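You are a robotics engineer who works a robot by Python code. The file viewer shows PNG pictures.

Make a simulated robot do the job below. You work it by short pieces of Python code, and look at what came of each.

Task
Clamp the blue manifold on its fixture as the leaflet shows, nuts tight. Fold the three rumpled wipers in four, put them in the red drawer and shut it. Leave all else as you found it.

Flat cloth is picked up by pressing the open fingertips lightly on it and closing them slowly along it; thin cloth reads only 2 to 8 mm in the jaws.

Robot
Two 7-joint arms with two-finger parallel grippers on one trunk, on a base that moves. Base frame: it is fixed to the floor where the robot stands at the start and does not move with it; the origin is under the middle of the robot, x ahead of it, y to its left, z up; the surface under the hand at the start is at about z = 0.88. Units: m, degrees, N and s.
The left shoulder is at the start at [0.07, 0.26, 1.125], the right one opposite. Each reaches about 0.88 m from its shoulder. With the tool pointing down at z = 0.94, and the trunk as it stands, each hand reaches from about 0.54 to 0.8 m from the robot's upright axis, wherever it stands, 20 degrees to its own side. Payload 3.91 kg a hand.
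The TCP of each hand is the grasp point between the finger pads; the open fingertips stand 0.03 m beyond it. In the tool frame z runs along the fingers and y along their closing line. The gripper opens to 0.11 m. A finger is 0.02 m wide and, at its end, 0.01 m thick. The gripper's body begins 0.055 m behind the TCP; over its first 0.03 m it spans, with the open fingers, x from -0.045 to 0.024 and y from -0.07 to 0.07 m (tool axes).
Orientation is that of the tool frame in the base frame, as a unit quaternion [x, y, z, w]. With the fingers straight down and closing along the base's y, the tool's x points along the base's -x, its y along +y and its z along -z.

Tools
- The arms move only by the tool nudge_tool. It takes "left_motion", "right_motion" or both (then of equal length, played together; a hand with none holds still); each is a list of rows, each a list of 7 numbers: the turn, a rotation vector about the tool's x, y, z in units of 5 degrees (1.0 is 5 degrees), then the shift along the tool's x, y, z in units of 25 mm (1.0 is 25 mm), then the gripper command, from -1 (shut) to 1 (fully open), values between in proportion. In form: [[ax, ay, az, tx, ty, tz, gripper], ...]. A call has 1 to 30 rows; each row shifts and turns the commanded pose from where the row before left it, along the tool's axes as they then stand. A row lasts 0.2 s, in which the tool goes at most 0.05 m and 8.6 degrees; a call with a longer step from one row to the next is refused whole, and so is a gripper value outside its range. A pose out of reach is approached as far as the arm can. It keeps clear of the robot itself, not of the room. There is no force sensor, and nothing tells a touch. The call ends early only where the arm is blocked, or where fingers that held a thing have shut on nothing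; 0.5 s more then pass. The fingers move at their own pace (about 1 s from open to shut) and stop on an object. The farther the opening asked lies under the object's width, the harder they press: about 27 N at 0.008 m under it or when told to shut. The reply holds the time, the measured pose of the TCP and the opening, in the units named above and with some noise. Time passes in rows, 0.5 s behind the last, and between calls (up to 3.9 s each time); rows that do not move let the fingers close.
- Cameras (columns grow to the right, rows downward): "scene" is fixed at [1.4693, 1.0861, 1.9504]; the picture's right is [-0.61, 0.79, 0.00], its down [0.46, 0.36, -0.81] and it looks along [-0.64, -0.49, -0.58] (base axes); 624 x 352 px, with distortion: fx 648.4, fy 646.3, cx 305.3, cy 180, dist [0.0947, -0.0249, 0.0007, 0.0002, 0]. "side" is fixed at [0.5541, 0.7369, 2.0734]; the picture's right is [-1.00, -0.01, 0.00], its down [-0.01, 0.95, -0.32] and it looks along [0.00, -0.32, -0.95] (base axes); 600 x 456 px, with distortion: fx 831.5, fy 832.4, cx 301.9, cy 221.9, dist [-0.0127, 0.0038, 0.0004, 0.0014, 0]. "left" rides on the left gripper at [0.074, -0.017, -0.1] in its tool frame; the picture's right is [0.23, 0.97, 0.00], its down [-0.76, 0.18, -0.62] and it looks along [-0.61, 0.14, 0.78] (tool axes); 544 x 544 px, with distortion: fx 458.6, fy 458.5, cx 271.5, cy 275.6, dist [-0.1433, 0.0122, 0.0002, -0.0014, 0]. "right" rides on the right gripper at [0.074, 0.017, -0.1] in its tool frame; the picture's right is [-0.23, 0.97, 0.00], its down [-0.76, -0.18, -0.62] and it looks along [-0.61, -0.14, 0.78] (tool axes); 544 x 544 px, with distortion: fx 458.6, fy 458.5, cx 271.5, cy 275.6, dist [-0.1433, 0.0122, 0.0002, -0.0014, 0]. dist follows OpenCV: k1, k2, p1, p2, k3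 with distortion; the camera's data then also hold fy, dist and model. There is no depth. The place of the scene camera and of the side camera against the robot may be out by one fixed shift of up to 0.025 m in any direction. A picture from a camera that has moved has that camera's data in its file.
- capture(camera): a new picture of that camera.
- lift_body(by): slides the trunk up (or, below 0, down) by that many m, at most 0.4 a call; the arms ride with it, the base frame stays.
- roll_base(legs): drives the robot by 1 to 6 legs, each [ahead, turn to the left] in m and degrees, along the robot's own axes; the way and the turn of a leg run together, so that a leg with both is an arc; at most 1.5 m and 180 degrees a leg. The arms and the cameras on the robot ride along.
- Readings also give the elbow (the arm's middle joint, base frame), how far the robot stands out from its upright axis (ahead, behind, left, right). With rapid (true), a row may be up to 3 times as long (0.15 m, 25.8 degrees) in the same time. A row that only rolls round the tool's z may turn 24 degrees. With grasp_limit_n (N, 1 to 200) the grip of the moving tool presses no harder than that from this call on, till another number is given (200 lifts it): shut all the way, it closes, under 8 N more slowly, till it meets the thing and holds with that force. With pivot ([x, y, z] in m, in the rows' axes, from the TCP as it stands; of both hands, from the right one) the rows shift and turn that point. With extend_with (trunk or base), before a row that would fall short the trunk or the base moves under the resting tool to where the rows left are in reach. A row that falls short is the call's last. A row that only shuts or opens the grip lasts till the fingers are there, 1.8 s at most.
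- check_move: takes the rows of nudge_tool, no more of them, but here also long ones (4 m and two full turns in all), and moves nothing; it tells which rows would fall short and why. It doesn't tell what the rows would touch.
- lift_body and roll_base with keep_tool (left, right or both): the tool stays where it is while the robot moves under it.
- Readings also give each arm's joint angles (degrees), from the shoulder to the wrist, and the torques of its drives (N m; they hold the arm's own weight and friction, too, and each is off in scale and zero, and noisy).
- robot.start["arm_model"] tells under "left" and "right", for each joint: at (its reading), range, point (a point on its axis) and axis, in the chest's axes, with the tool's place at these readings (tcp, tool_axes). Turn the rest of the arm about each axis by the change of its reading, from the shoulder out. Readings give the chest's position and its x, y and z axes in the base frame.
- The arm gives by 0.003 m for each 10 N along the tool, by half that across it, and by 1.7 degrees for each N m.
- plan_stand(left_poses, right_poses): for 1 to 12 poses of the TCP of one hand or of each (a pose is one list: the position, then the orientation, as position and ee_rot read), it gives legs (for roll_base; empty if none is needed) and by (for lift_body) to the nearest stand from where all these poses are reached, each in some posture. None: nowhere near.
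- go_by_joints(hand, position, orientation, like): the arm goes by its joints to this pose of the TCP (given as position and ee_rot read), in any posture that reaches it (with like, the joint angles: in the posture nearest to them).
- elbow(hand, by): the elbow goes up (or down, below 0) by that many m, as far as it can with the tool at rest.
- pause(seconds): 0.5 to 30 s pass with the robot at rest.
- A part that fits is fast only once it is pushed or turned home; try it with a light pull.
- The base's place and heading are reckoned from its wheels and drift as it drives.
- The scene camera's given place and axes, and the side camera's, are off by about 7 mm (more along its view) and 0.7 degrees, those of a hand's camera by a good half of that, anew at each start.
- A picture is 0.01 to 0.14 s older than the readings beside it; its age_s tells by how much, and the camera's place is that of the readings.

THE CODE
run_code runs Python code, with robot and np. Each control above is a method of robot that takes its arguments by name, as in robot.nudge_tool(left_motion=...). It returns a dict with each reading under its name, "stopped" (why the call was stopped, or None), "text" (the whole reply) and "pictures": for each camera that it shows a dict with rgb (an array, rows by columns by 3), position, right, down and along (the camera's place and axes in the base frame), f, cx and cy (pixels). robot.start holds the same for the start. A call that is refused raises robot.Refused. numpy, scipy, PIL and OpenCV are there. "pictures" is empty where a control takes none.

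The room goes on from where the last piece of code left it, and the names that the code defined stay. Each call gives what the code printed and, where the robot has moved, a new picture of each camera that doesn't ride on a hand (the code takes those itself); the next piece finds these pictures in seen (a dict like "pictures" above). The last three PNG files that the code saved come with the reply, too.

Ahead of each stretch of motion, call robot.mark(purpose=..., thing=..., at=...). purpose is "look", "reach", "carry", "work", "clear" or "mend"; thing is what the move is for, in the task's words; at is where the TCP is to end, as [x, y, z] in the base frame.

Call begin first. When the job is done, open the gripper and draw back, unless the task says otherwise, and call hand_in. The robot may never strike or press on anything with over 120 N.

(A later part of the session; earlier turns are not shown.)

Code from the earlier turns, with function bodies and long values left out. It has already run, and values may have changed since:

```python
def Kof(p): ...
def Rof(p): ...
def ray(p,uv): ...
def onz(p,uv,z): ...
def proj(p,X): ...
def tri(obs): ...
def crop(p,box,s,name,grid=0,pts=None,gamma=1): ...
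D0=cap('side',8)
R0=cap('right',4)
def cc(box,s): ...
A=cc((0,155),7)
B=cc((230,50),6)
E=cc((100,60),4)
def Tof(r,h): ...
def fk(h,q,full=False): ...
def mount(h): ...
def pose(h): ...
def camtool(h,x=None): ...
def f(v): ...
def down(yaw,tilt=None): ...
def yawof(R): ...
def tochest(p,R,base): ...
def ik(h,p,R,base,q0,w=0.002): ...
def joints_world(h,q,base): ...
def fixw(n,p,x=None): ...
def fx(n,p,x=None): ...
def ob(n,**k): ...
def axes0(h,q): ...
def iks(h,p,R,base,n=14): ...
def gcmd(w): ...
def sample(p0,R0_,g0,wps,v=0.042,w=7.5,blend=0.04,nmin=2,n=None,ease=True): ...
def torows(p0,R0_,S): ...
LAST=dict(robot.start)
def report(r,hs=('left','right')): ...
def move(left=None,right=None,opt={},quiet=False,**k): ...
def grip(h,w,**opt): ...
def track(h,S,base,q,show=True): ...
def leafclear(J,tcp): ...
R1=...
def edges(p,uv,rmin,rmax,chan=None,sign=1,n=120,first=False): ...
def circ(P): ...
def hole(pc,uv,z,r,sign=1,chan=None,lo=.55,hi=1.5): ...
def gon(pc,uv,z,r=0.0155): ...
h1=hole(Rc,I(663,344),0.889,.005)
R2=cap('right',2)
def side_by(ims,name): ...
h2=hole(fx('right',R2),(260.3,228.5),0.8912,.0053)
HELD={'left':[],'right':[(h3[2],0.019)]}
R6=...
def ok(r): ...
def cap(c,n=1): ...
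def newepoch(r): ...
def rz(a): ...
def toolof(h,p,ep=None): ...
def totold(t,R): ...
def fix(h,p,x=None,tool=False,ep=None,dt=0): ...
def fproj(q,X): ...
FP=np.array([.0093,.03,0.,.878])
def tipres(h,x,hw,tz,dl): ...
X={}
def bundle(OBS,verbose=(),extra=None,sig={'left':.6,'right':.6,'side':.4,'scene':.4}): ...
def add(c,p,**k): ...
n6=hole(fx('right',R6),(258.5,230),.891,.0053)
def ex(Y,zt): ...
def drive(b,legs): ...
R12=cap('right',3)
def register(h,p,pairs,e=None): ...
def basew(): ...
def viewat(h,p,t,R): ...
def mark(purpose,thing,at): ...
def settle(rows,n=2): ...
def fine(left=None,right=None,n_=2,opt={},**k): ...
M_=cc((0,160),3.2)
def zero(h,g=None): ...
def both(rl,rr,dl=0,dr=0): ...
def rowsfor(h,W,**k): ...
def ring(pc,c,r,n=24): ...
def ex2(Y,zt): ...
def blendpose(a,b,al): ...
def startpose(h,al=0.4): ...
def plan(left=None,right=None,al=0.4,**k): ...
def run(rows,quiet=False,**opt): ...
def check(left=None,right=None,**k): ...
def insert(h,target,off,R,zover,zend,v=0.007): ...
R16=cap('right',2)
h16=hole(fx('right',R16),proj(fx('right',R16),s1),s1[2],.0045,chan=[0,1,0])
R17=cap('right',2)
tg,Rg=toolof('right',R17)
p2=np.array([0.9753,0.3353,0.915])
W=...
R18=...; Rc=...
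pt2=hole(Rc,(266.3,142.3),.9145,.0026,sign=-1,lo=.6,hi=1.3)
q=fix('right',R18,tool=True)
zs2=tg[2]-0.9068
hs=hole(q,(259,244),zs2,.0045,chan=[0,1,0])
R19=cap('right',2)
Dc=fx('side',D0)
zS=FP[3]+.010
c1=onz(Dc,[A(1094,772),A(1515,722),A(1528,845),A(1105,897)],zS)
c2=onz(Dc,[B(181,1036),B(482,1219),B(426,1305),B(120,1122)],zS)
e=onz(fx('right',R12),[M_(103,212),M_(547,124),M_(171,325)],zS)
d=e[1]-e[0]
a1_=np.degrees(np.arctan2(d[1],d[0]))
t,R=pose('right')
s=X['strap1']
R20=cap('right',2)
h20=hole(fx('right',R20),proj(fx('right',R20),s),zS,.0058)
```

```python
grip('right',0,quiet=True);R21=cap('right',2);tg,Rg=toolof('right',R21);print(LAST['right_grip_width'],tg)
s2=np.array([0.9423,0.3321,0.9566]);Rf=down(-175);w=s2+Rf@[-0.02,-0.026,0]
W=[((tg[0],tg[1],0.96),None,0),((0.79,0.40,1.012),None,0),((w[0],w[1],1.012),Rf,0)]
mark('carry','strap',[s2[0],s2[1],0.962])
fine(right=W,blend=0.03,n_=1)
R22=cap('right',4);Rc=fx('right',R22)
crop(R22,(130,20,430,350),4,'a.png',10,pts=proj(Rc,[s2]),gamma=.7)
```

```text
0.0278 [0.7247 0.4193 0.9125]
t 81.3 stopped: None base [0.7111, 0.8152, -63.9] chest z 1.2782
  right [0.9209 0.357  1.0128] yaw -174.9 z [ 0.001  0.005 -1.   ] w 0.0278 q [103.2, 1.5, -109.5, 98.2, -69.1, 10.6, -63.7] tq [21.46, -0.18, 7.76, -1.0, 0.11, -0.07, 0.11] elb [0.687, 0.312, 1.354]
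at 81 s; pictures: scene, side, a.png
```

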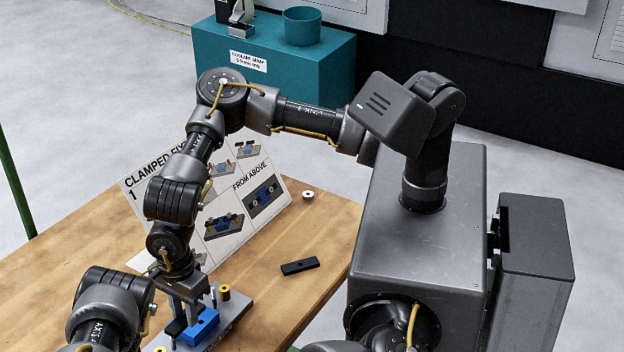

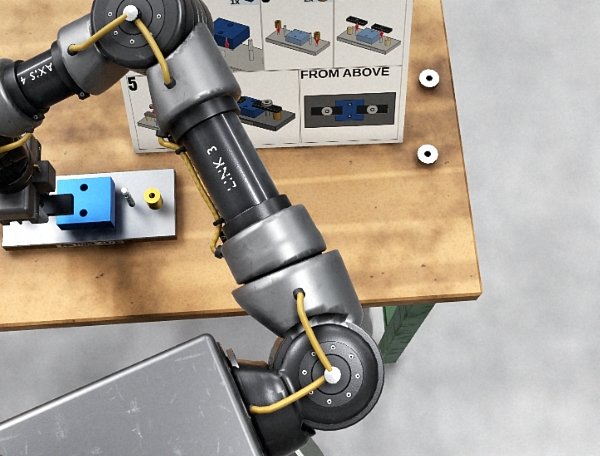

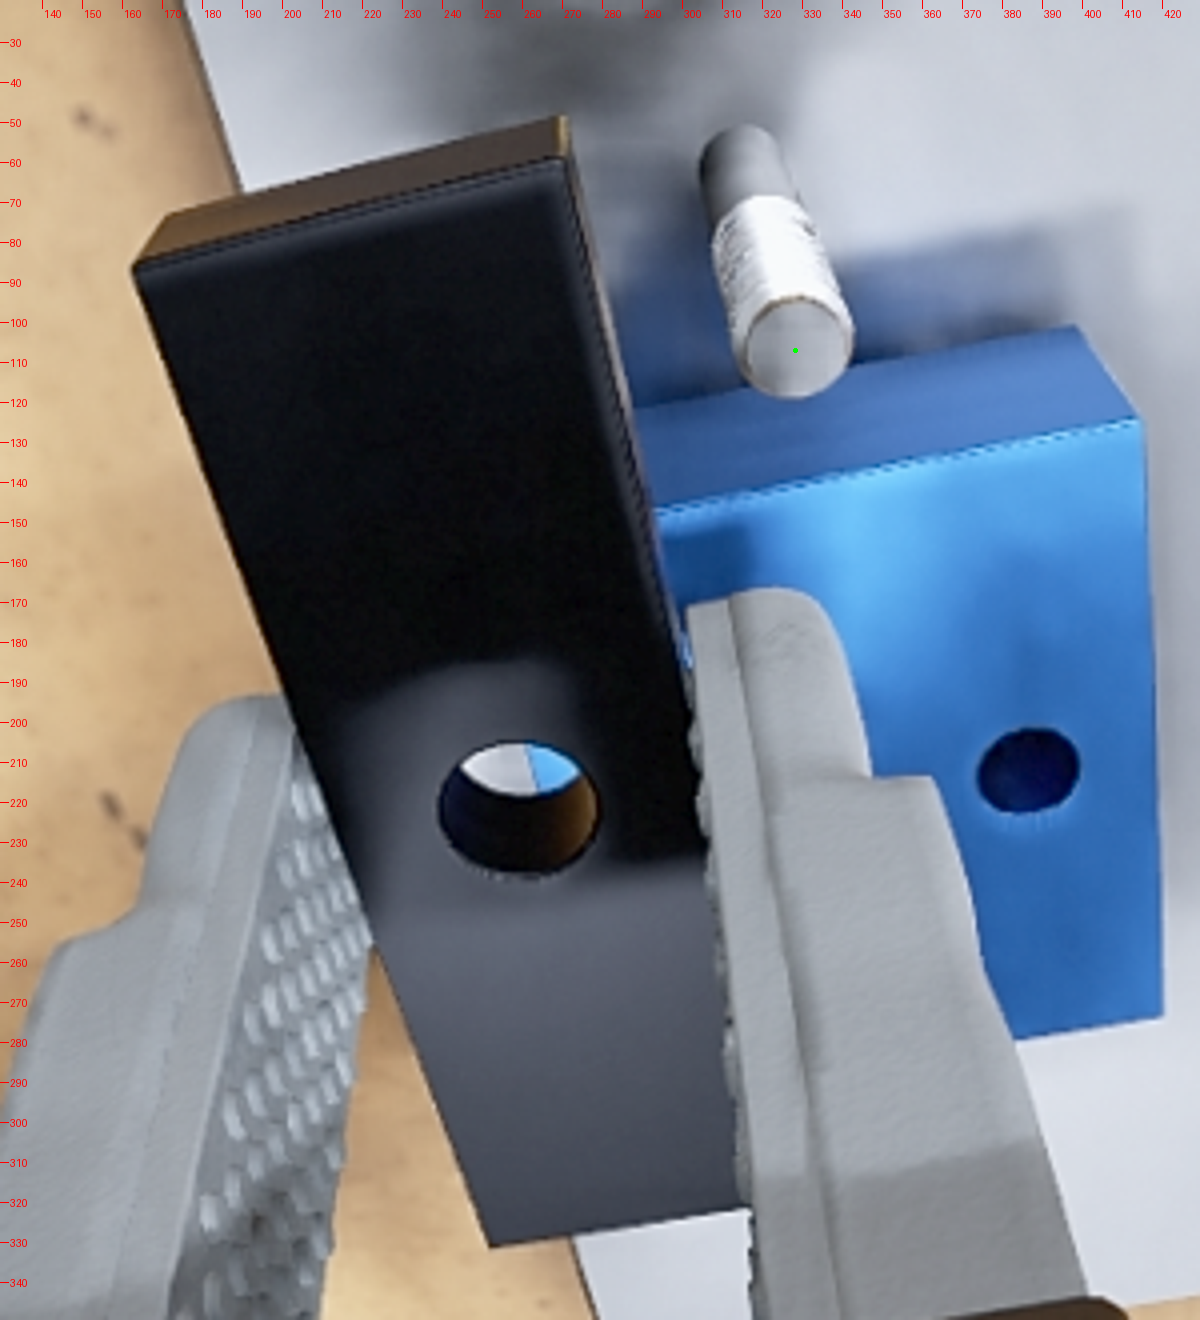

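```python
O_=cc((130,20),4)
s2=onz(Rc,O_(798,346.5),0.9566);print(s2);add('right',R22,stud2=O_(798,346.5))
def circpts(q,pts,z):
    P=onz(q,pts,z)[:,:2];return circ(P)
q=fix('right',R22,tool=True);zt2=tg[2]-zS
c,rr,_=circpts(q,[O_(518,740),O_(601,806),O_(524,879),O_(438,812),O_(458,762),O_(580,762),O_(585,852),O_(462,860)],zt2);print(c,rr)
r=insert('right',s2[:2],np.r_[c,zt2+.01],down(-175),0.998,0.9595,v=0.009)
R23=cap('right',3)
crop(R23,(100,20,430,400),3,'a.png',20,gamma=.6)
```

```text
[0.9426 0.3319 0.9566]
[-0.0005 -0.0003] 0.006193106150448002
t 82.7 stopped: None base [0.7111, 0.8152, -63.9] chest z 1.2782
  right [0.9436 0.3314 0.9977] yaw -174.9 z [ 0.001  0.005 -1.   ] w 0.0278 q [101.4, -1.2, -112.0, 88.2, -68.0, 12.4, -70.5] tq [22.51, -0.04, 7.17, -1.3, 0.05, -0.15, 0.14] elb [0.703, 0.319, 1.342]
mouth error [ 0.0005 -0.0001]
t 84.0 stopped: None base [0.7111, 0.8152, -64.0] chest z 1.2783
  right [0.9426 0.3314 0.9622] yaw -174.9 z [-0.001 -0.006 -1.   ] w 0.0278 q [97.8, -2.0, -114.2, 86.6, -66.2, 8.9, -71.1] tq [20.56, -1.73, 6.21, -1.26, 0.45, -0.26, 0.07] elb [0.708, 0.318, 1.317]
mouth error [-0.0005 -0.0005] z 0.9622219762790943
at 84 s; pictures: scene, side, a.png
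```

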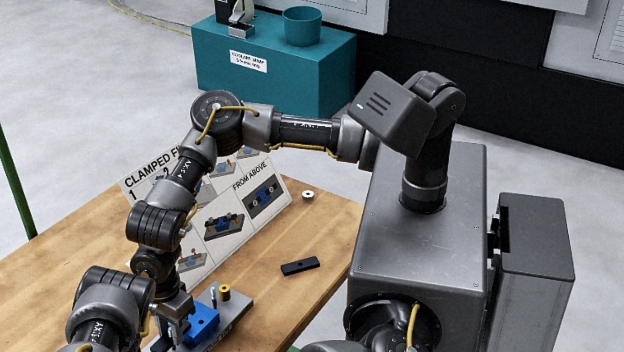

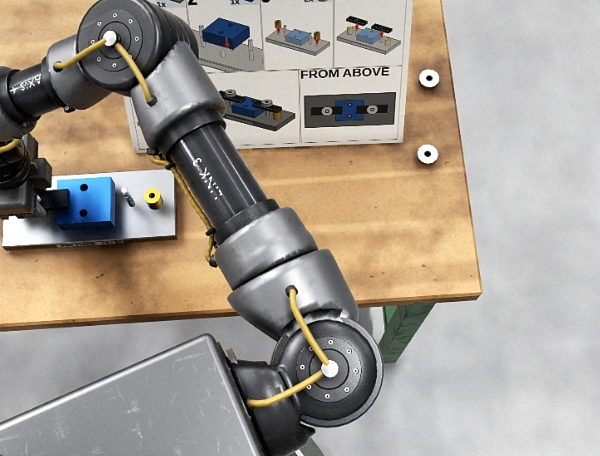

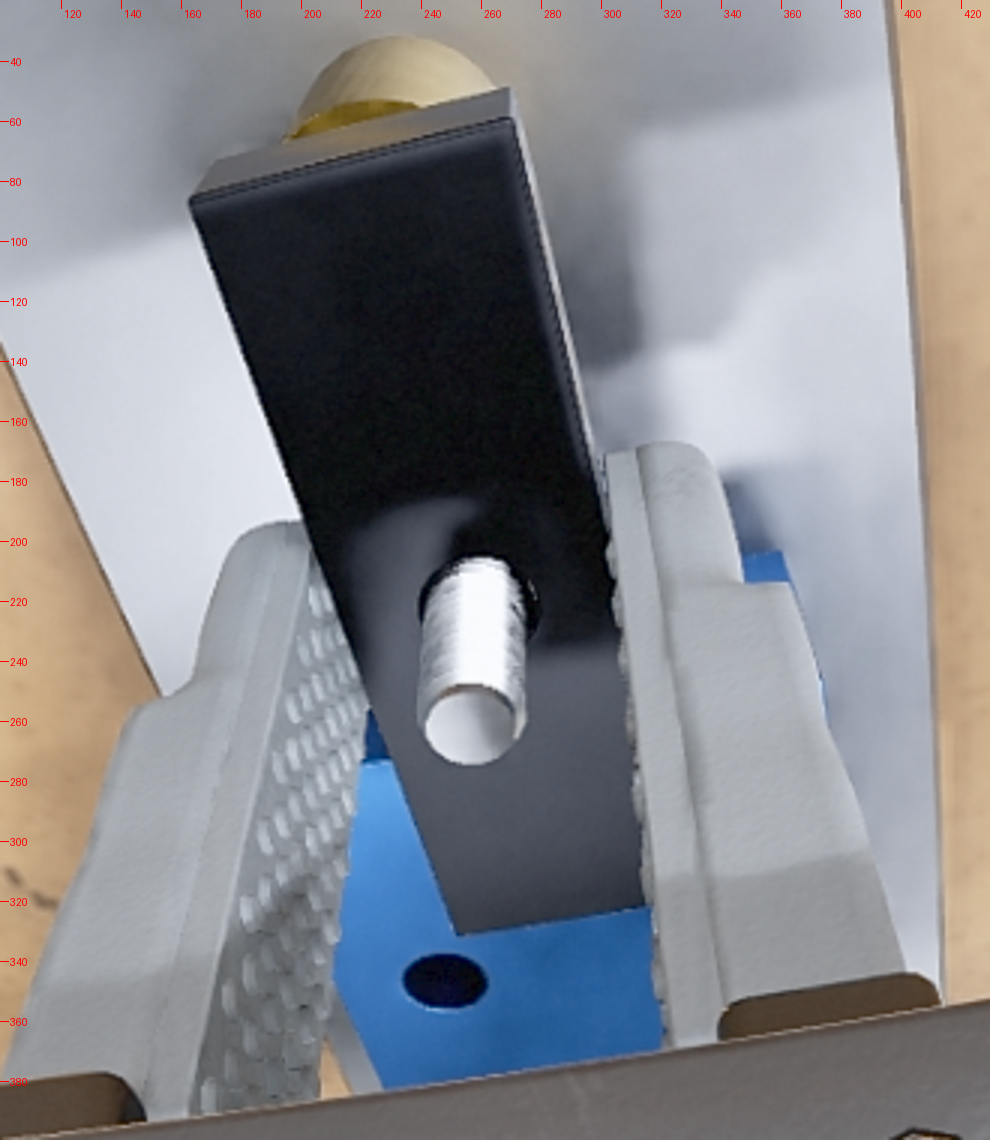

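```python
add('right',R23,stud2=(256.2,260.8));print(onz(fx('right',R23),(256.2,260.8),0.9566))
mark('clear','strap',[0.9426,0.3314,1.01])
run({'right':[[0,0,0,0,0,-0.1,-1],[0,0,0,0,0,0,gcmd(0.046)]]},quiet=True)
t,R=pose('right');s=np.array([0.5872,0.3776,zS])
W=[((t[0],t[1],1.012),None,None),((0.76,0.34,1.01),down(-185),0.05),((s[0],s[1],0.955),down(-210.9),None),((s[0],s[1],0.912),None,0.048)]
if ok(check(right=W,blend=0.025)):
    mark('reach','strap',[s[0],s[1],0.912])
    fine(right=W,blend=0.025,n_=0)
    R24=cap('right',2);h24=hole(fx('right',R24),proj(fx('right',R24),s),zS,.0058);print(h24,s)
    crop(R24,(100,20,430,400),2.5,'a.png',20,gamma=.7)
```

```text
[0.9425 0.332  0.9566]
13 rows; every row is in reach
t 89.1 stopped: None base [0.7111, 0.8152, -64.0] chest z 1.279
  right [0.5869 0.3781 0.9133] yaw 149.1 z [-0.001 -0.001 -1.   ] w 0.0487 q [95.7, 46.6, -130.3, 139.9, -61.9, -23.9, -38.1] tq [14.25, -3.71, 4.08, 2.99, 0.04, -0.21, 0.18] elb [0.396, 0.275, 1.286]
(array([0.5874, 0.3794, 0.8872]), np.float64(0.005720629520856452), array([255.4529, 220.8671]), np.float64(0.1244993133041484)) [0.5872 0.3776 0.8872]
at 89 s; pictures: scene, side, a.png
```

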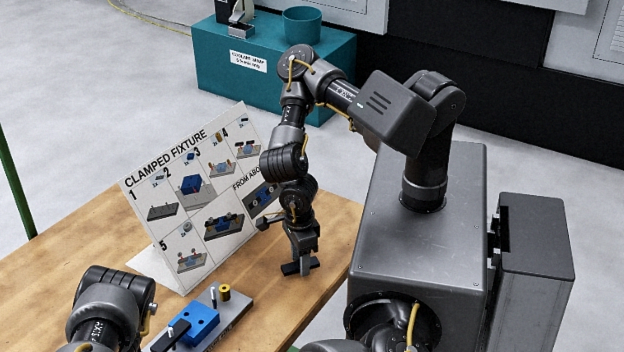

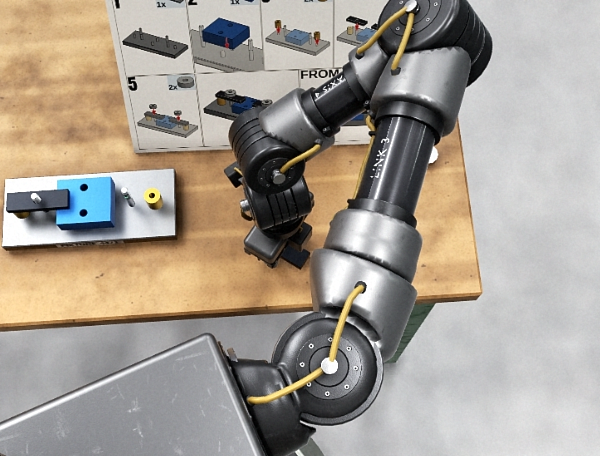

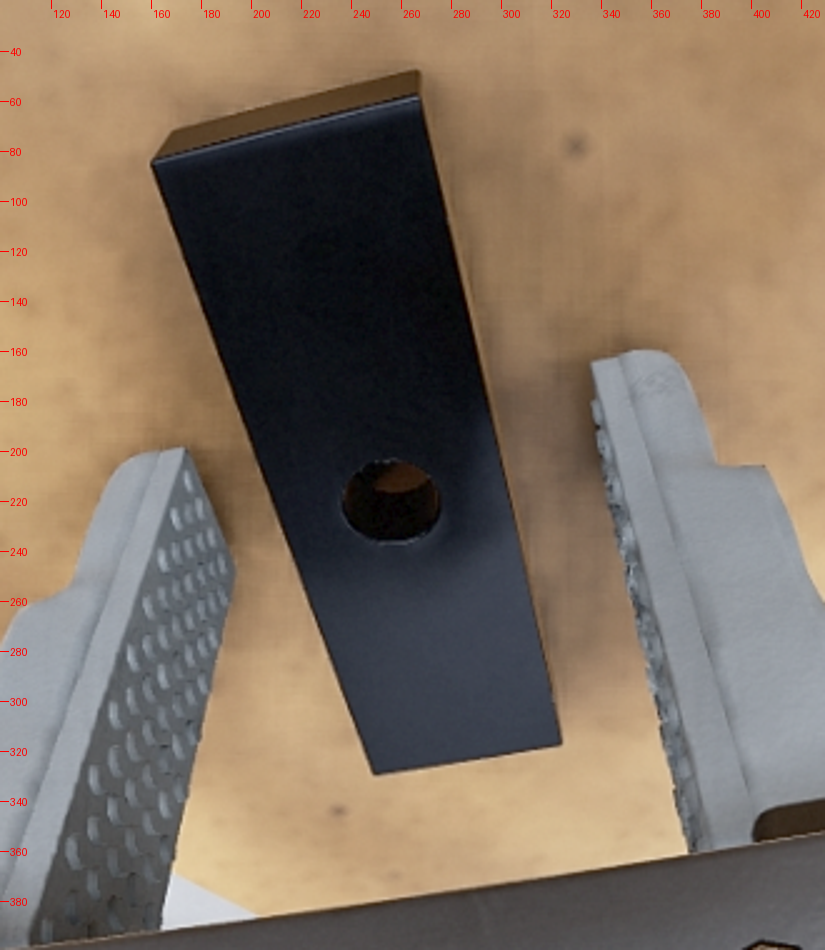

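```python
grip('right',0,quiet=True);tg,Rg=pose('right');print(LAST['right_grip_width'],tg)
s1=np.array([0.8128,0.3208,0.9566])
W=[((tg[0]+.005,tg[1]-.003,0.95),None,0),((0.70,0.34,1.012),down(-188),0),((s1[0],s1[1],1.014),Rf,0),((s1[0],s1[1],1.002),Rf,0)]
if ok(check(right=W,blend=0.02)):
    mark('carry','strap',[s1[0],s1[1],0.963])
    fine(right=W,blend=0.02,n_=1)
    R25=cap('right',4);q=fix('right',R25,tool=True);zt2=tg[2]-zS
    print(hole(q,(259,221),zt2,.006))
    crop(R25,(200,160,320,280),8,'a.png',10,gamma=.6,pts=ring(q,[-0.0003,-0.0003,zt2],.006))
```

```text
0.0278 [0.5861 0.378  0.9131]
9 rows; every row is in reach
t 92.6 stopped: None base [0.7111, 0.8152, -63.9] chest z 1.28
  right [0.8127 0.3215 1.0023] yaw -175.3 z [-0.001 -0.002 -1.   ] w 0.0278 q [104.4, 17.3, -114.4, 113.3, -66.5, 5.0, -65.6] tq [20.98, -2.2, 7.24, -0.59, 0.06, -0.05, 0.1] elb [0.588, 0.275, 1.359]
(array([ 0.0012, -0.0001,  0.0259]), np.float64(0.006207556758113696), array([258.5407, 216.4806]), np.float64(0.08796336316551279))
at 93 s; pictures: scene, side, a.png
```

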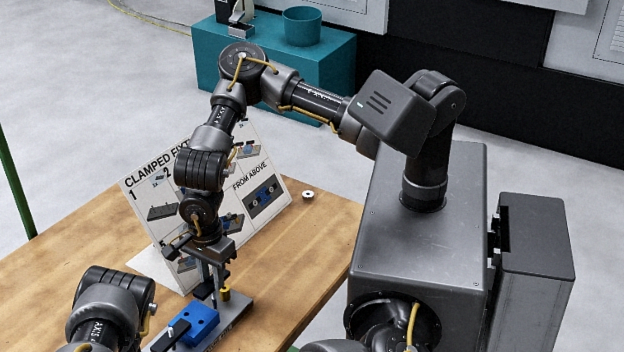

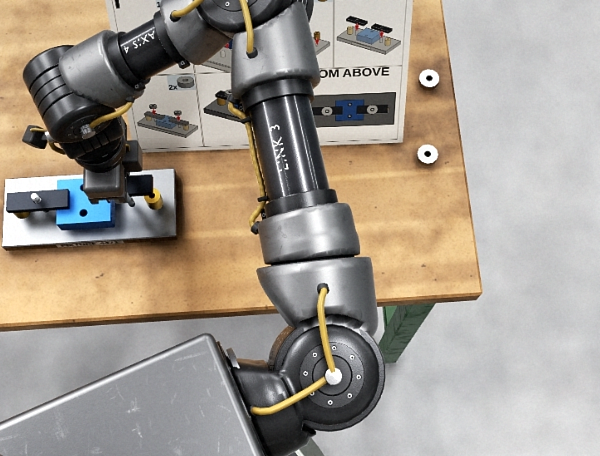

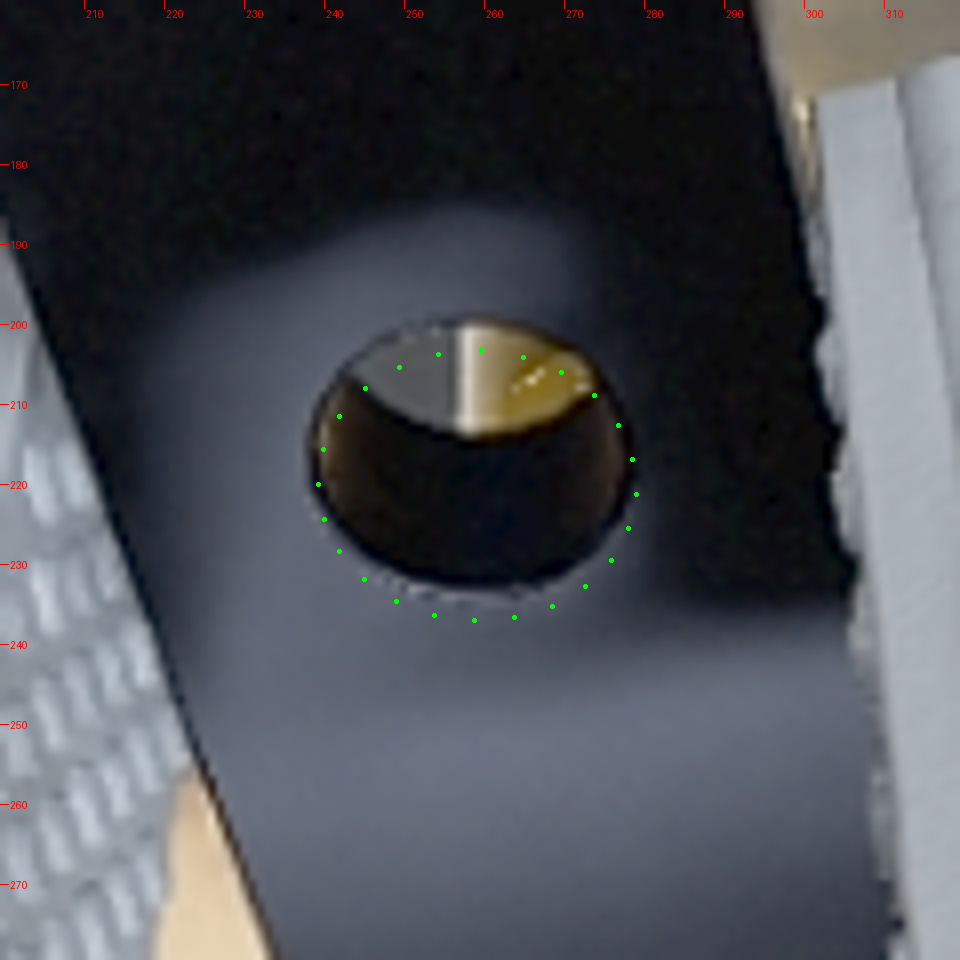

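```python
t=s1-Rf@[0.0012,-0.0001,0]
rows,S=plan(right=[((t[0],t[1],0.997),Rf,0),((t[0],t[1],0.9603),Rf,0)],v=0.008,blend=0.002,al=.6);run(rows)
R26=cap('right',3);p,Q=pose('right');print(p+Q@[.0012,-.0001,.035]-s1)
crop(R26,(100,20,430,400),3,'a.png',20,gamma=.6)
```

```text
t 94.3 stopped: None base [0.7111, 0.8152, -63.9] chest z 1.2801
  right [0.8115 0.3202 0.9631] yaw -174.8 z [-0.003 -0.003 -1.   ] w 0.0278 q [99.7, 16.7, -116.5, 110.7, -64.9, 0.7, -68.0] tq [19.16, -1.78, 5.91, 0.22, 0.46, -0.02, 0.03] elb [0.594, 0.271, 1.329]
[-0.0002 -0.0005 -0.0285]
at 94 s; pictures: scene, side, a.png
```

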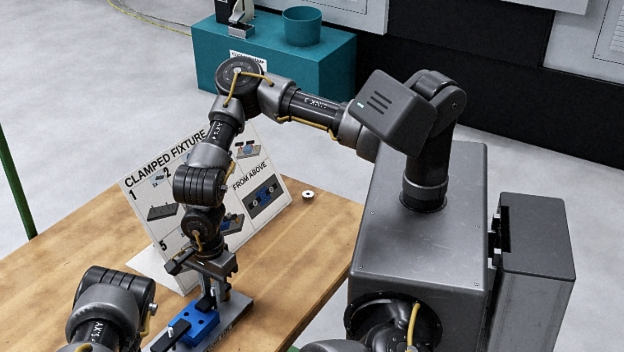

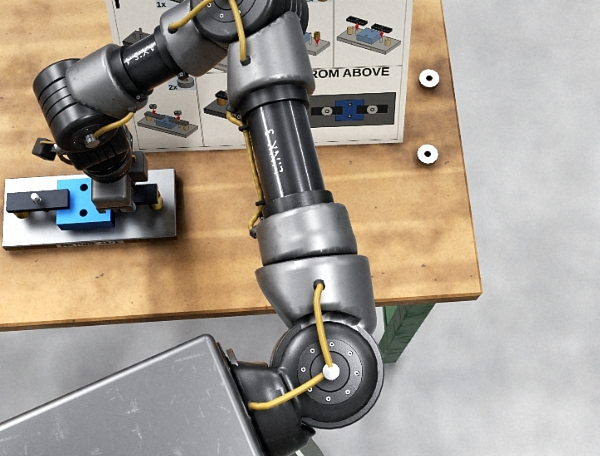

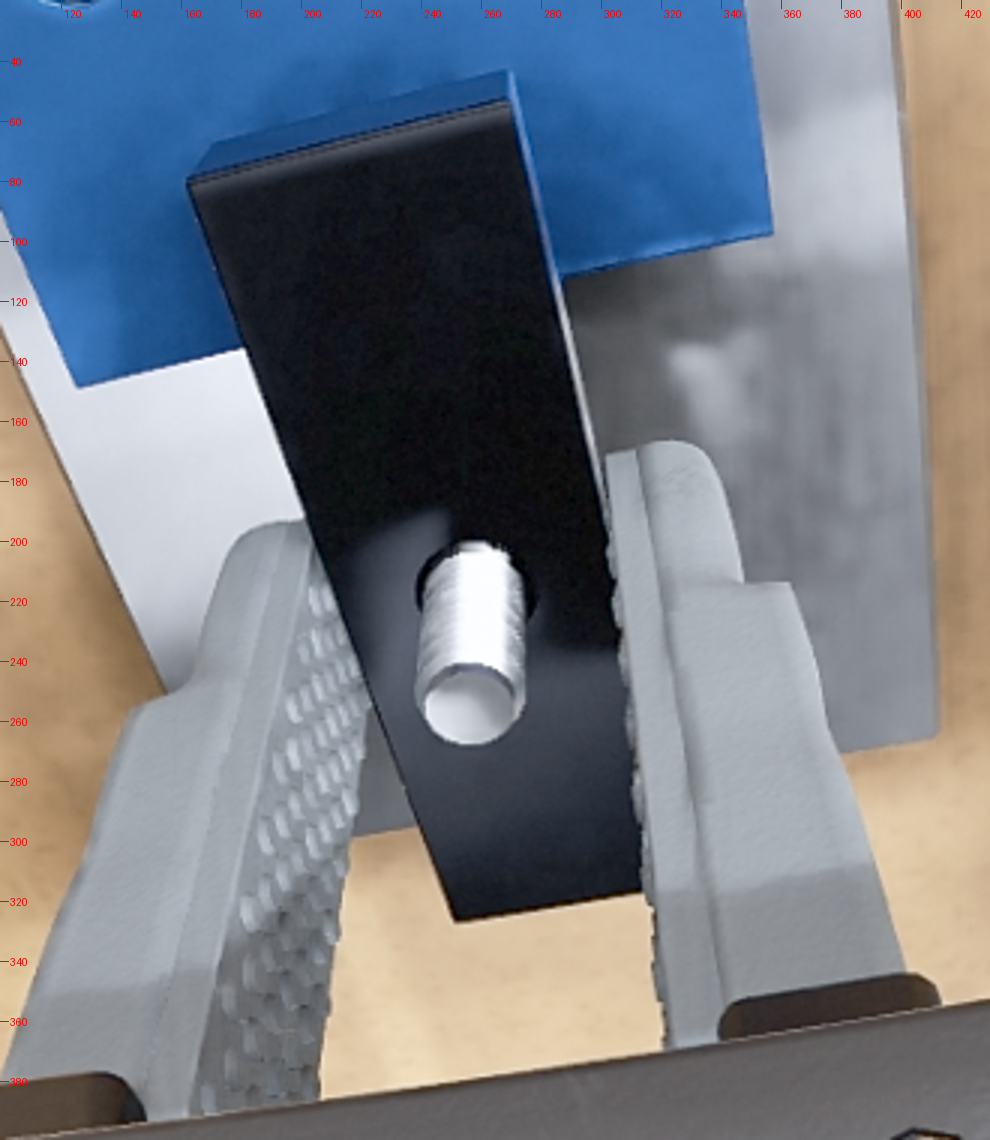

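```python
add('right',R26,stud1=(256.2,254.8));print(onz(fx('right',R26),(256.2,254.8),0.9566))
mark('clear','strap',[0.8115,0.3202,1.01])
run({'right':[[0,0,0,0,0,-0.1,-1],[0,0,0,0,0,0,gcmd(0.046)]]},quiet=True)
t,R=pose('right');s=X['nutP']
W=[((t[0],t[1],1.01),None,None),((0.45,0.28,0.99),down(-172),0.055),((s[0],s[1]+.002,0.957),None,None)]
rows,S=plan(right=W,blend=0.025);o=track('right',S['right'],basew(),LAST['right_joint angles'],show=False);print([round(leafclear(a[2],s_[0]),3) for a,s_ in zip(o,S['right'])],o[-1][0])
if ok(check(right=W,blend=0.025)):
    mark('reach','nut',[s[0],s[1],0.912])
    fine(right=W,blend=0.025,n_=0)
    R27=cap('right',3);Rc=fx('right',R27);hn=hole(Rc,proj(Rc,s),0.8895,.0053);gn=gon(Rc,hn[2],0.8895);print(hn,gn,s)
    crop(R27,(0,0,544,400),2,'a.png',20,pts=[hn[2]])
```

```text
[0.8127 0.3207 0.9566]
[np.float64(0.166), np.float64(0.178), np.float64(0.175), np.float64(0.172), np.float64(0.169), np.float64(0.166), np.float64(0.163), np.float64(0.16), np.float64(0.157), np.float64(0.154), np.float64(0.142), np.float64(0.12), np.float64(0.106), np.float64(0.102)] [ 113.8008   84.0267 -129.1098  106.38    -74.512    -1.9953 -141.4273]
14 rows; every row is in reach
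t 99.0 stopped: None base [0.7111, 0.8152, -64.0] chest z 1.2801
  right [0.3645 0.2298 0.957 ] yaw -172.3 z [ 0.002  0.001 -1.   ] w 0.0548 q [111.0, 84.0, -126.0, 106.4, -74.9, -2.1, -141.1] tq [8.3, -9.68, 7.17, 0.47, 0.17, -0.17, 0.13] elb [0.2, 0.414, 1.286]
(array([0.3611, 0.2282, 0.8895]), np.float64(0.005328615627969036), array([267.4767, 168.8919]), np.float64(0.037198898266829844)) (array([0.3611, 0.2282]), np.float64(0.015923920279031147), np.float64(11.749590770764168), np.float64(0.036079571295408175)) [0.3647 0.2277 0.8916]
at 99 s; pictures: scene, side, a.png
```

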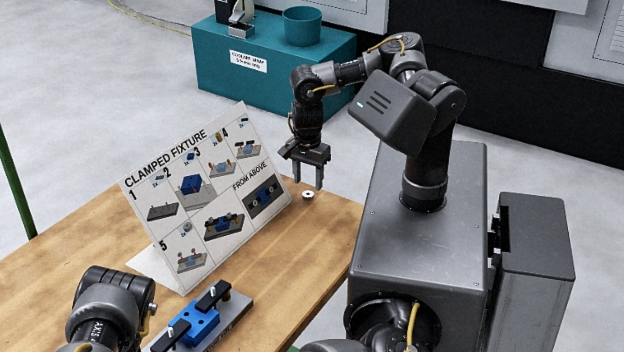

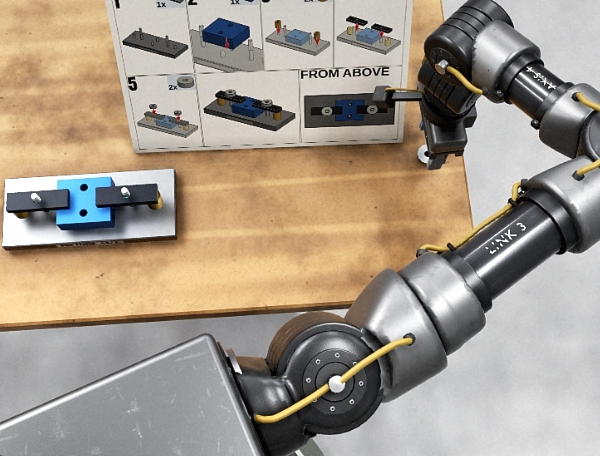

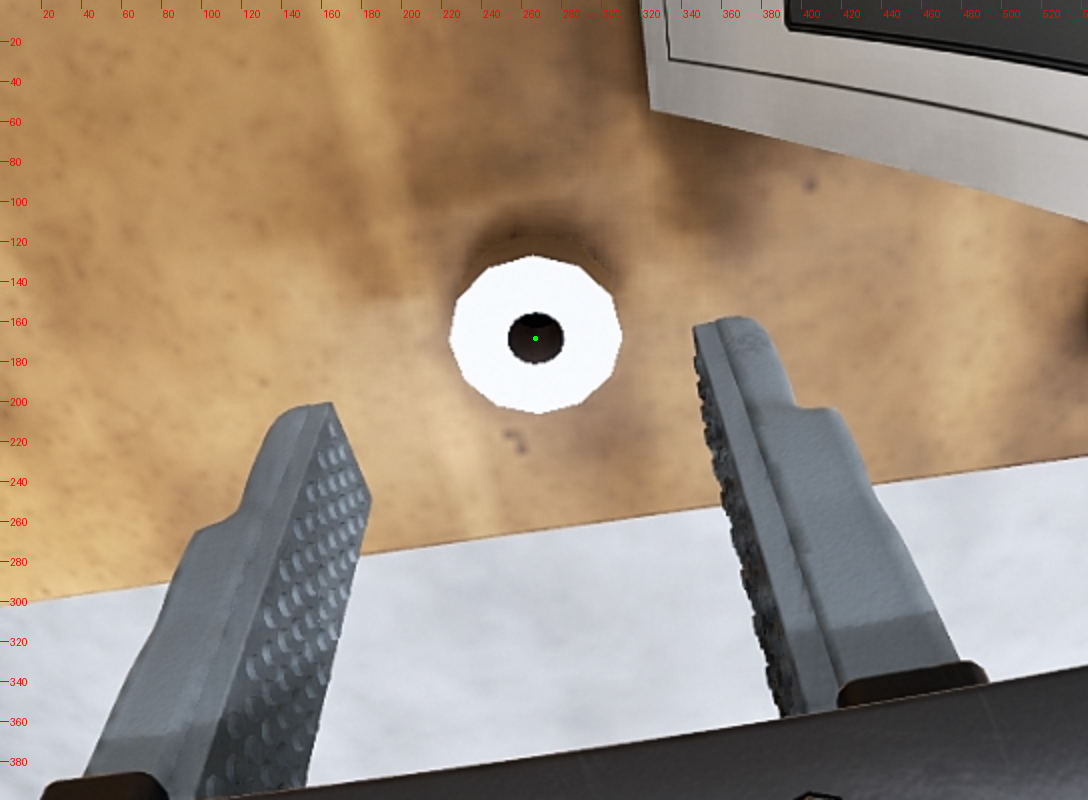

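```python
for z in(0.888,0.8895,0.891,0.8925):
    o=[]
    for p,uv in((R0,E(926,193)),(R1,h1[2]),(R2,h2[2]),(R6,n6[2]),(R27,hn[2])):
        q=fx('right',p);a=hole(q,uv,z,.0053);g=gon(q,uv,z);o.append((round(a[1]*1000,2),round(g[1]*1000,2),round((a[1]+g[1])*1000,2)))
    print(z,np.array(o).tolist())
q=fx('right',R27);ims=[]
def gonpts(q,g,z): 
    a=np.radians(g[2]+15+30*np.arange(12));rr=g[1]/np.cos(np.radians(15));return fproj(q,np.c_[g[0][0]+rr*np.cos(a),g[0][1]+rr*np.sin(a),z+0*a])
for z in(0.8892,0.8912):
    q=fx('right',R2);g=gon(q,h2[2],z);ims.append(crop(R2,(195,145,325,285),6.5,None,10,pts=np.r_[gonpts(q,g,z),gonpts(q,g,FP[3]),ring(q,[*g[0],FP[3]],.0053)],gamma=.55))
side_by(ims,'a.png')
```

```text
0.888 [[5.25, 15.78, 21.03], [5.36, 15.99, 21.34], [5.47, 16.27, 21.74], [5.47, 16.26, 21.73], [5.38, 16.08, 21.45]]
0.8895 [[5.22, 15.72, 20.94], [5.31, 15.85, 21.17], [5.39, 16.06, 21.45], [5.4, 16.05, 21.45], [5.33, 15.92, 21.25]]
0.891 [[5.2, 15.64, 20.84], [5.27, 15.72, 20.99], [5.32, 15.84, 21.17], [5.33, 15.84, 21.16], [5.28, 15.78, 21.06]]
0.8925 [[5.18, 15.57, 20.75], [5.22, 15.59, 20.81], [5.25, 15.63, 20.88], [5.25, 15.62, 20.88], [5.23, 15.62, 20.85]]
at 99 s; pictures: a.png
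```

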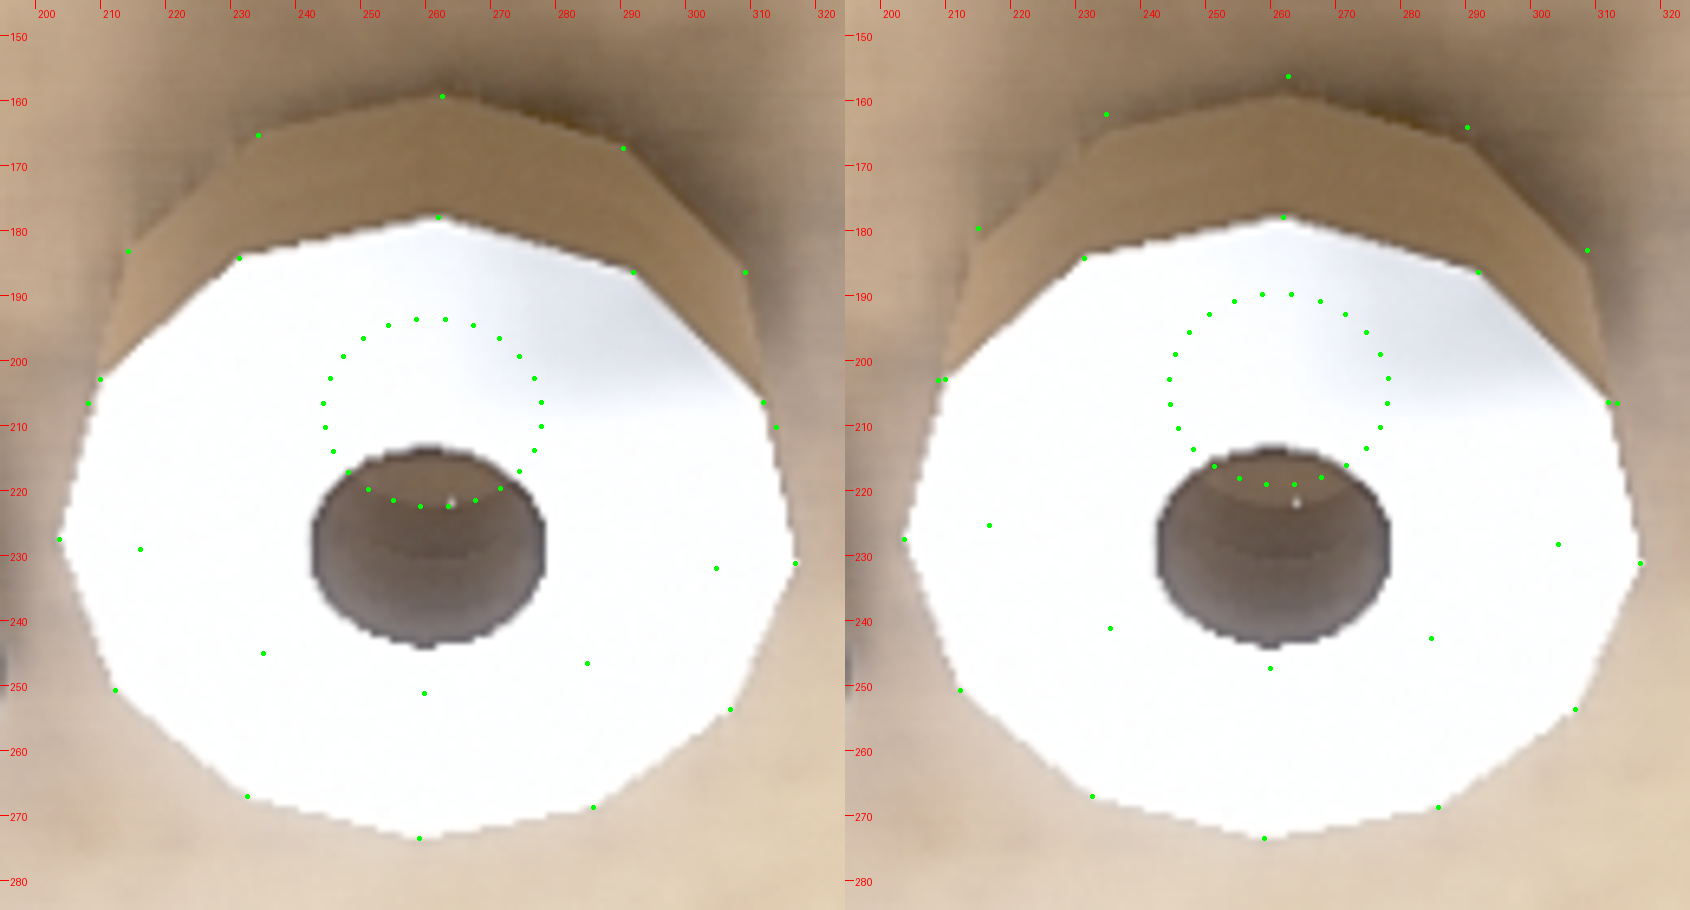

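```python
S4=cap('scene',12)
side_by([crop(S4,(295,182,321,206),20,None,gamma=.8),crop(R27,(245,148,290,190),12,None,gamma=.5),crop(R0,(145,225,195,280),9,None,gamma=.7)],'a.png')
side_by([crop(D0,(135,75,200,135),10,None),crop(D0,(205,80,295,135),10,None)],'b.png')
for z in(0.8892,0.8912,0.8932,0.894):
    print(z,[hole(fx('right',p),uv,z,.0053)[0][:2] for p,uv in((R0,E(282,794)),(R1,h1[2]),(R2,h2[2]))])
```

```text
0.8892 [array([ 0.4634, -0.0668]), array([ 0.4622, -0.0661]), array([ 0.4631, -0.0662])]
0.8912 [array([ 0.4621, -0.0659]), array([ 0.4615, -0.0656]), array([ 0.4619, -0.0656])]
0.8932 [array([ 0.4607, -0.0651]), array([ 0.4608, -0.0651]), array([ 0.4607, -0.0651])]
0.894 [array([ 0.4602, -0.0647]), array([ 0.4606, -0.065 ]), array([ 0.4603, -0.0648])]
at 99 s; pictures: a.png, b.png
```

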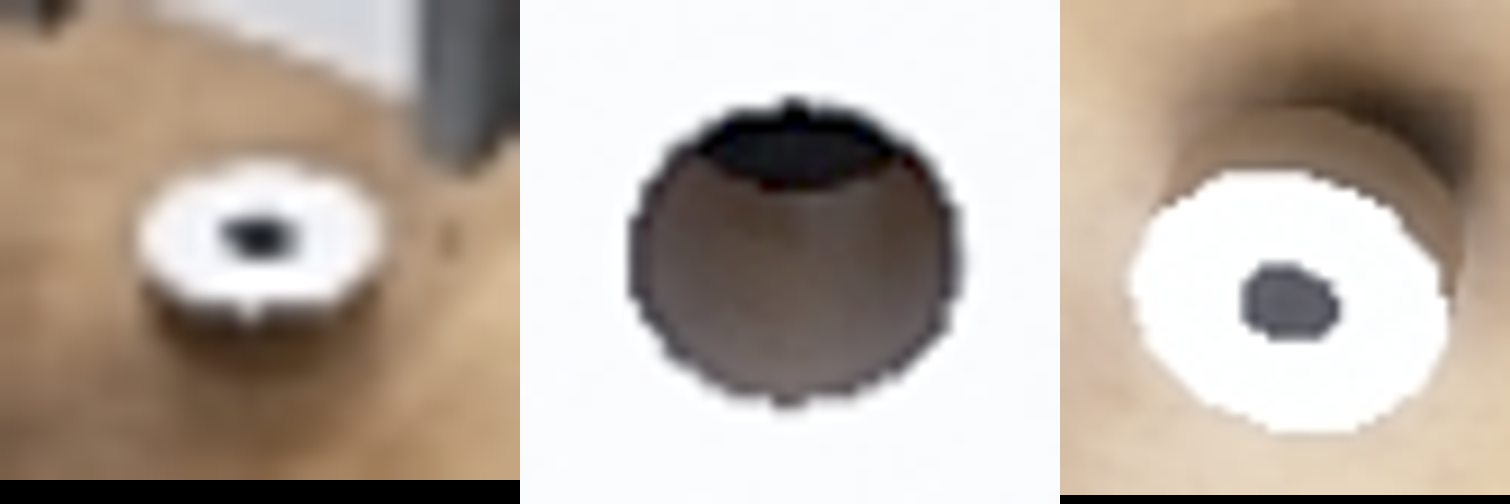

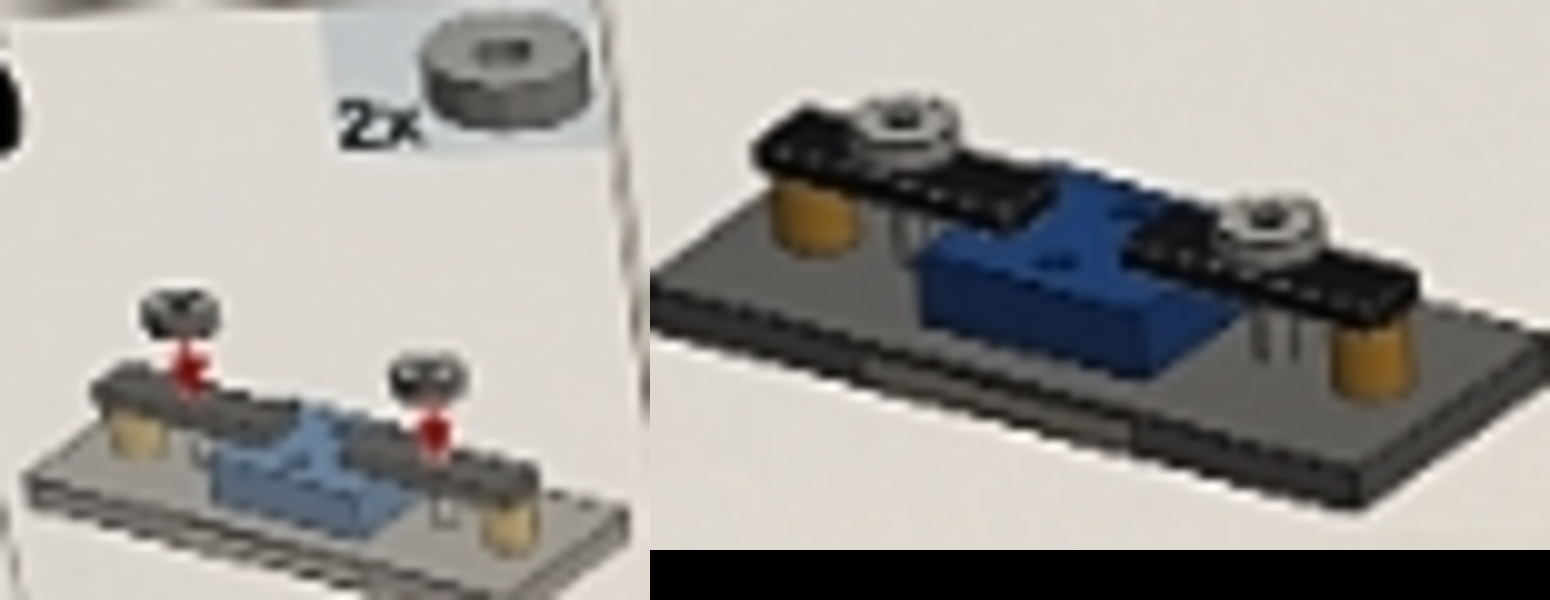

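```python
ZN=0.8932;HELD['right'][0]=(HELD['right'][0][0],0.017)
Rc=fx('right',R27);gn=gon(Rc,hn[2],ZN);print(gn)
c=gn[0];yn=gn[2]-180
mark('reach','nut',[c[0],c[1],0.912])
fine(right=[((c[0],c[1],0.935),down(yn),0.05),((c[0],c[1],0.912),None,0.046)],v=0.025,n_=1)
R28=cap('right',2);q=fix('right',R28,tool=True);tg,Rg=toolof('right',R28);h28=hole(q,(258,231),tg[2]-ZN,.0052);print(h28)
if abs(h28[0][0])<0.001:
    grip('right',0);R29=cap('right',3);tg,Rg=toolof('right',R29);zn=tg[2]-ZN;h29=hole(fix('right',R29,tool=True),(258,231),zn,.0052);print(h29)
    crop(R29,(160,120,360,320),4,'a.png',10,gamma=.8)
```

```text
(array([0.3629, 0.228 ]), np.float64(0.01555676389045583), np.float64(11.758766144537574), np.float64(0.0392396042036558))
t 100.2 stopped: None base [0.7111, 0.8152, -63.9] chest z 1.2791
  right [0.3635 0.228  0.912 ] yaw -168.4 z [ 0.001  0.004 -1.   ] w 0.0467 q [100.4, 81.8, -124.7, 103.0, -66.1, -3.7, -146.6] tq [9.14, -5.34, 6.72, 0.68, 0.05, -0.17, 0.03] elb [0.209, 0.403, 1.276]
(array([-0.0003, -0.0002,  0.0188]), np.float64(0.005271757773232815), array([259.0757, 233.6213]), np.float64(0.023546704939717434))
t 101.0 stopped: None base [0.7111, 0.8152, -63.9] chest z 1.2791
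  right [0.3632 0.2277 0.9123] yaw -167.9 z [ 0.001  0.004 -1.   ] w 0.0299 q [100.4, 81.9, -124.7, 102.9, -66.1, -3.7, -147.2] tq [8.75, -6.37, 6.71, 0.63, 0.21, 0.01, 0.08] elb [0.209, 0.403, 1.276]
(array([-0.0002, -0.    ,  0.0191]), np.float64(0.005279639504841648), array([259.5787, 232.5389]), np.float64(0.025162175556549347))
at 101 s; pictures: scene, side, a.png
```

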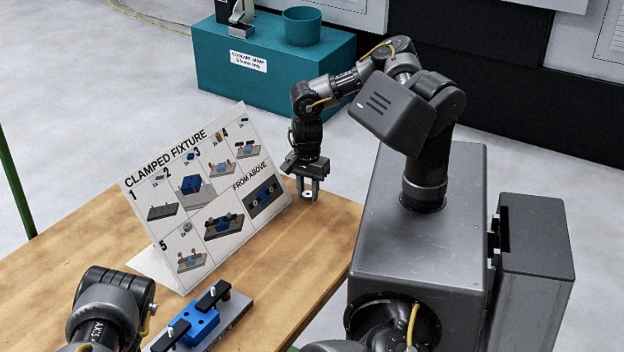

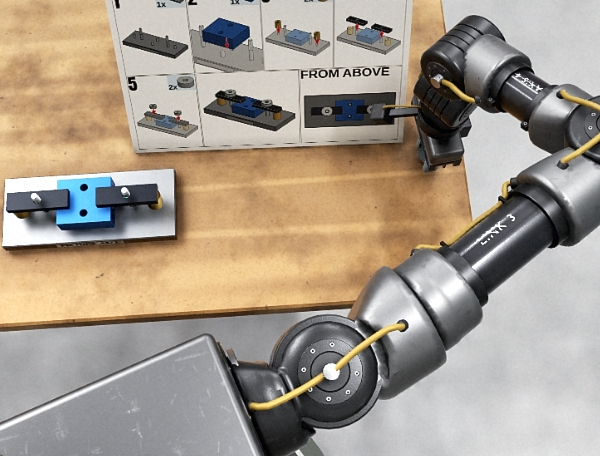

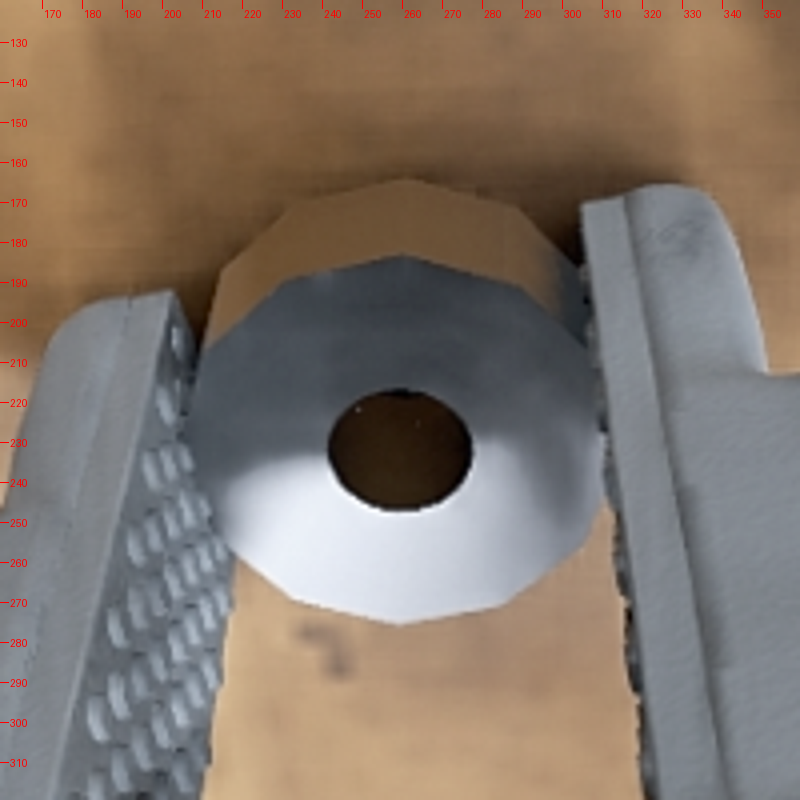

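```python
S2=np.array([0.9425,0.3320,0.9566]);S1=np.array([0.8127,0.3207,0.9566]);Rn=down(-85);w=S2+Rn@[-0.016,0,0]
W=[((tg[0],tg[1],0.955),None,0),((0.46,0.28,1.0),down(-160),0),((0.76,0.305,1.018),down(-112),0),((w[0],w[1],1.016),Rn,0)]
if ok(check(right=W,blend=0.03)):
    mark('carry','nut',[S2[0],S2[1],0.992])
    fine(right=W,blend=0.03,n_=1)
    R30=cap('right',4);Rc=fx('right',R30)
    print(hole(fix('right',R30,tool=True),(258,231),zn,.0052))
    crop(R30,(160,50,360,300),5,'a.png',10,pts=ring(Rc,S2,.0043),gamma=.7)
```

```text
17 rows; every row is in reach
t 105.0 stopped: None base [0.7111, 0.8152, -64.0] chest z 1.279
  right [0.945  0.3164 1.0155] yaw -85.1 z [ 0.001  0.002 -1.   ] w 0.0299 q [103.6, -1.0, -112.8, 86.2, -67.8, 15.2, -162.4] tq [21.87, -0.59, 6.84, -1.75, -0.01, -0.02, 0.08] elb [0.7, 0.32, 1.356]
(array([-0.0002, -0.    ,  0.0191]), np.float64(0.005248620231734237), array([259.5555, 232.5782]), np.float64(0.0322633045066684))
at 105 s; pictures: scene, side, a.png
```

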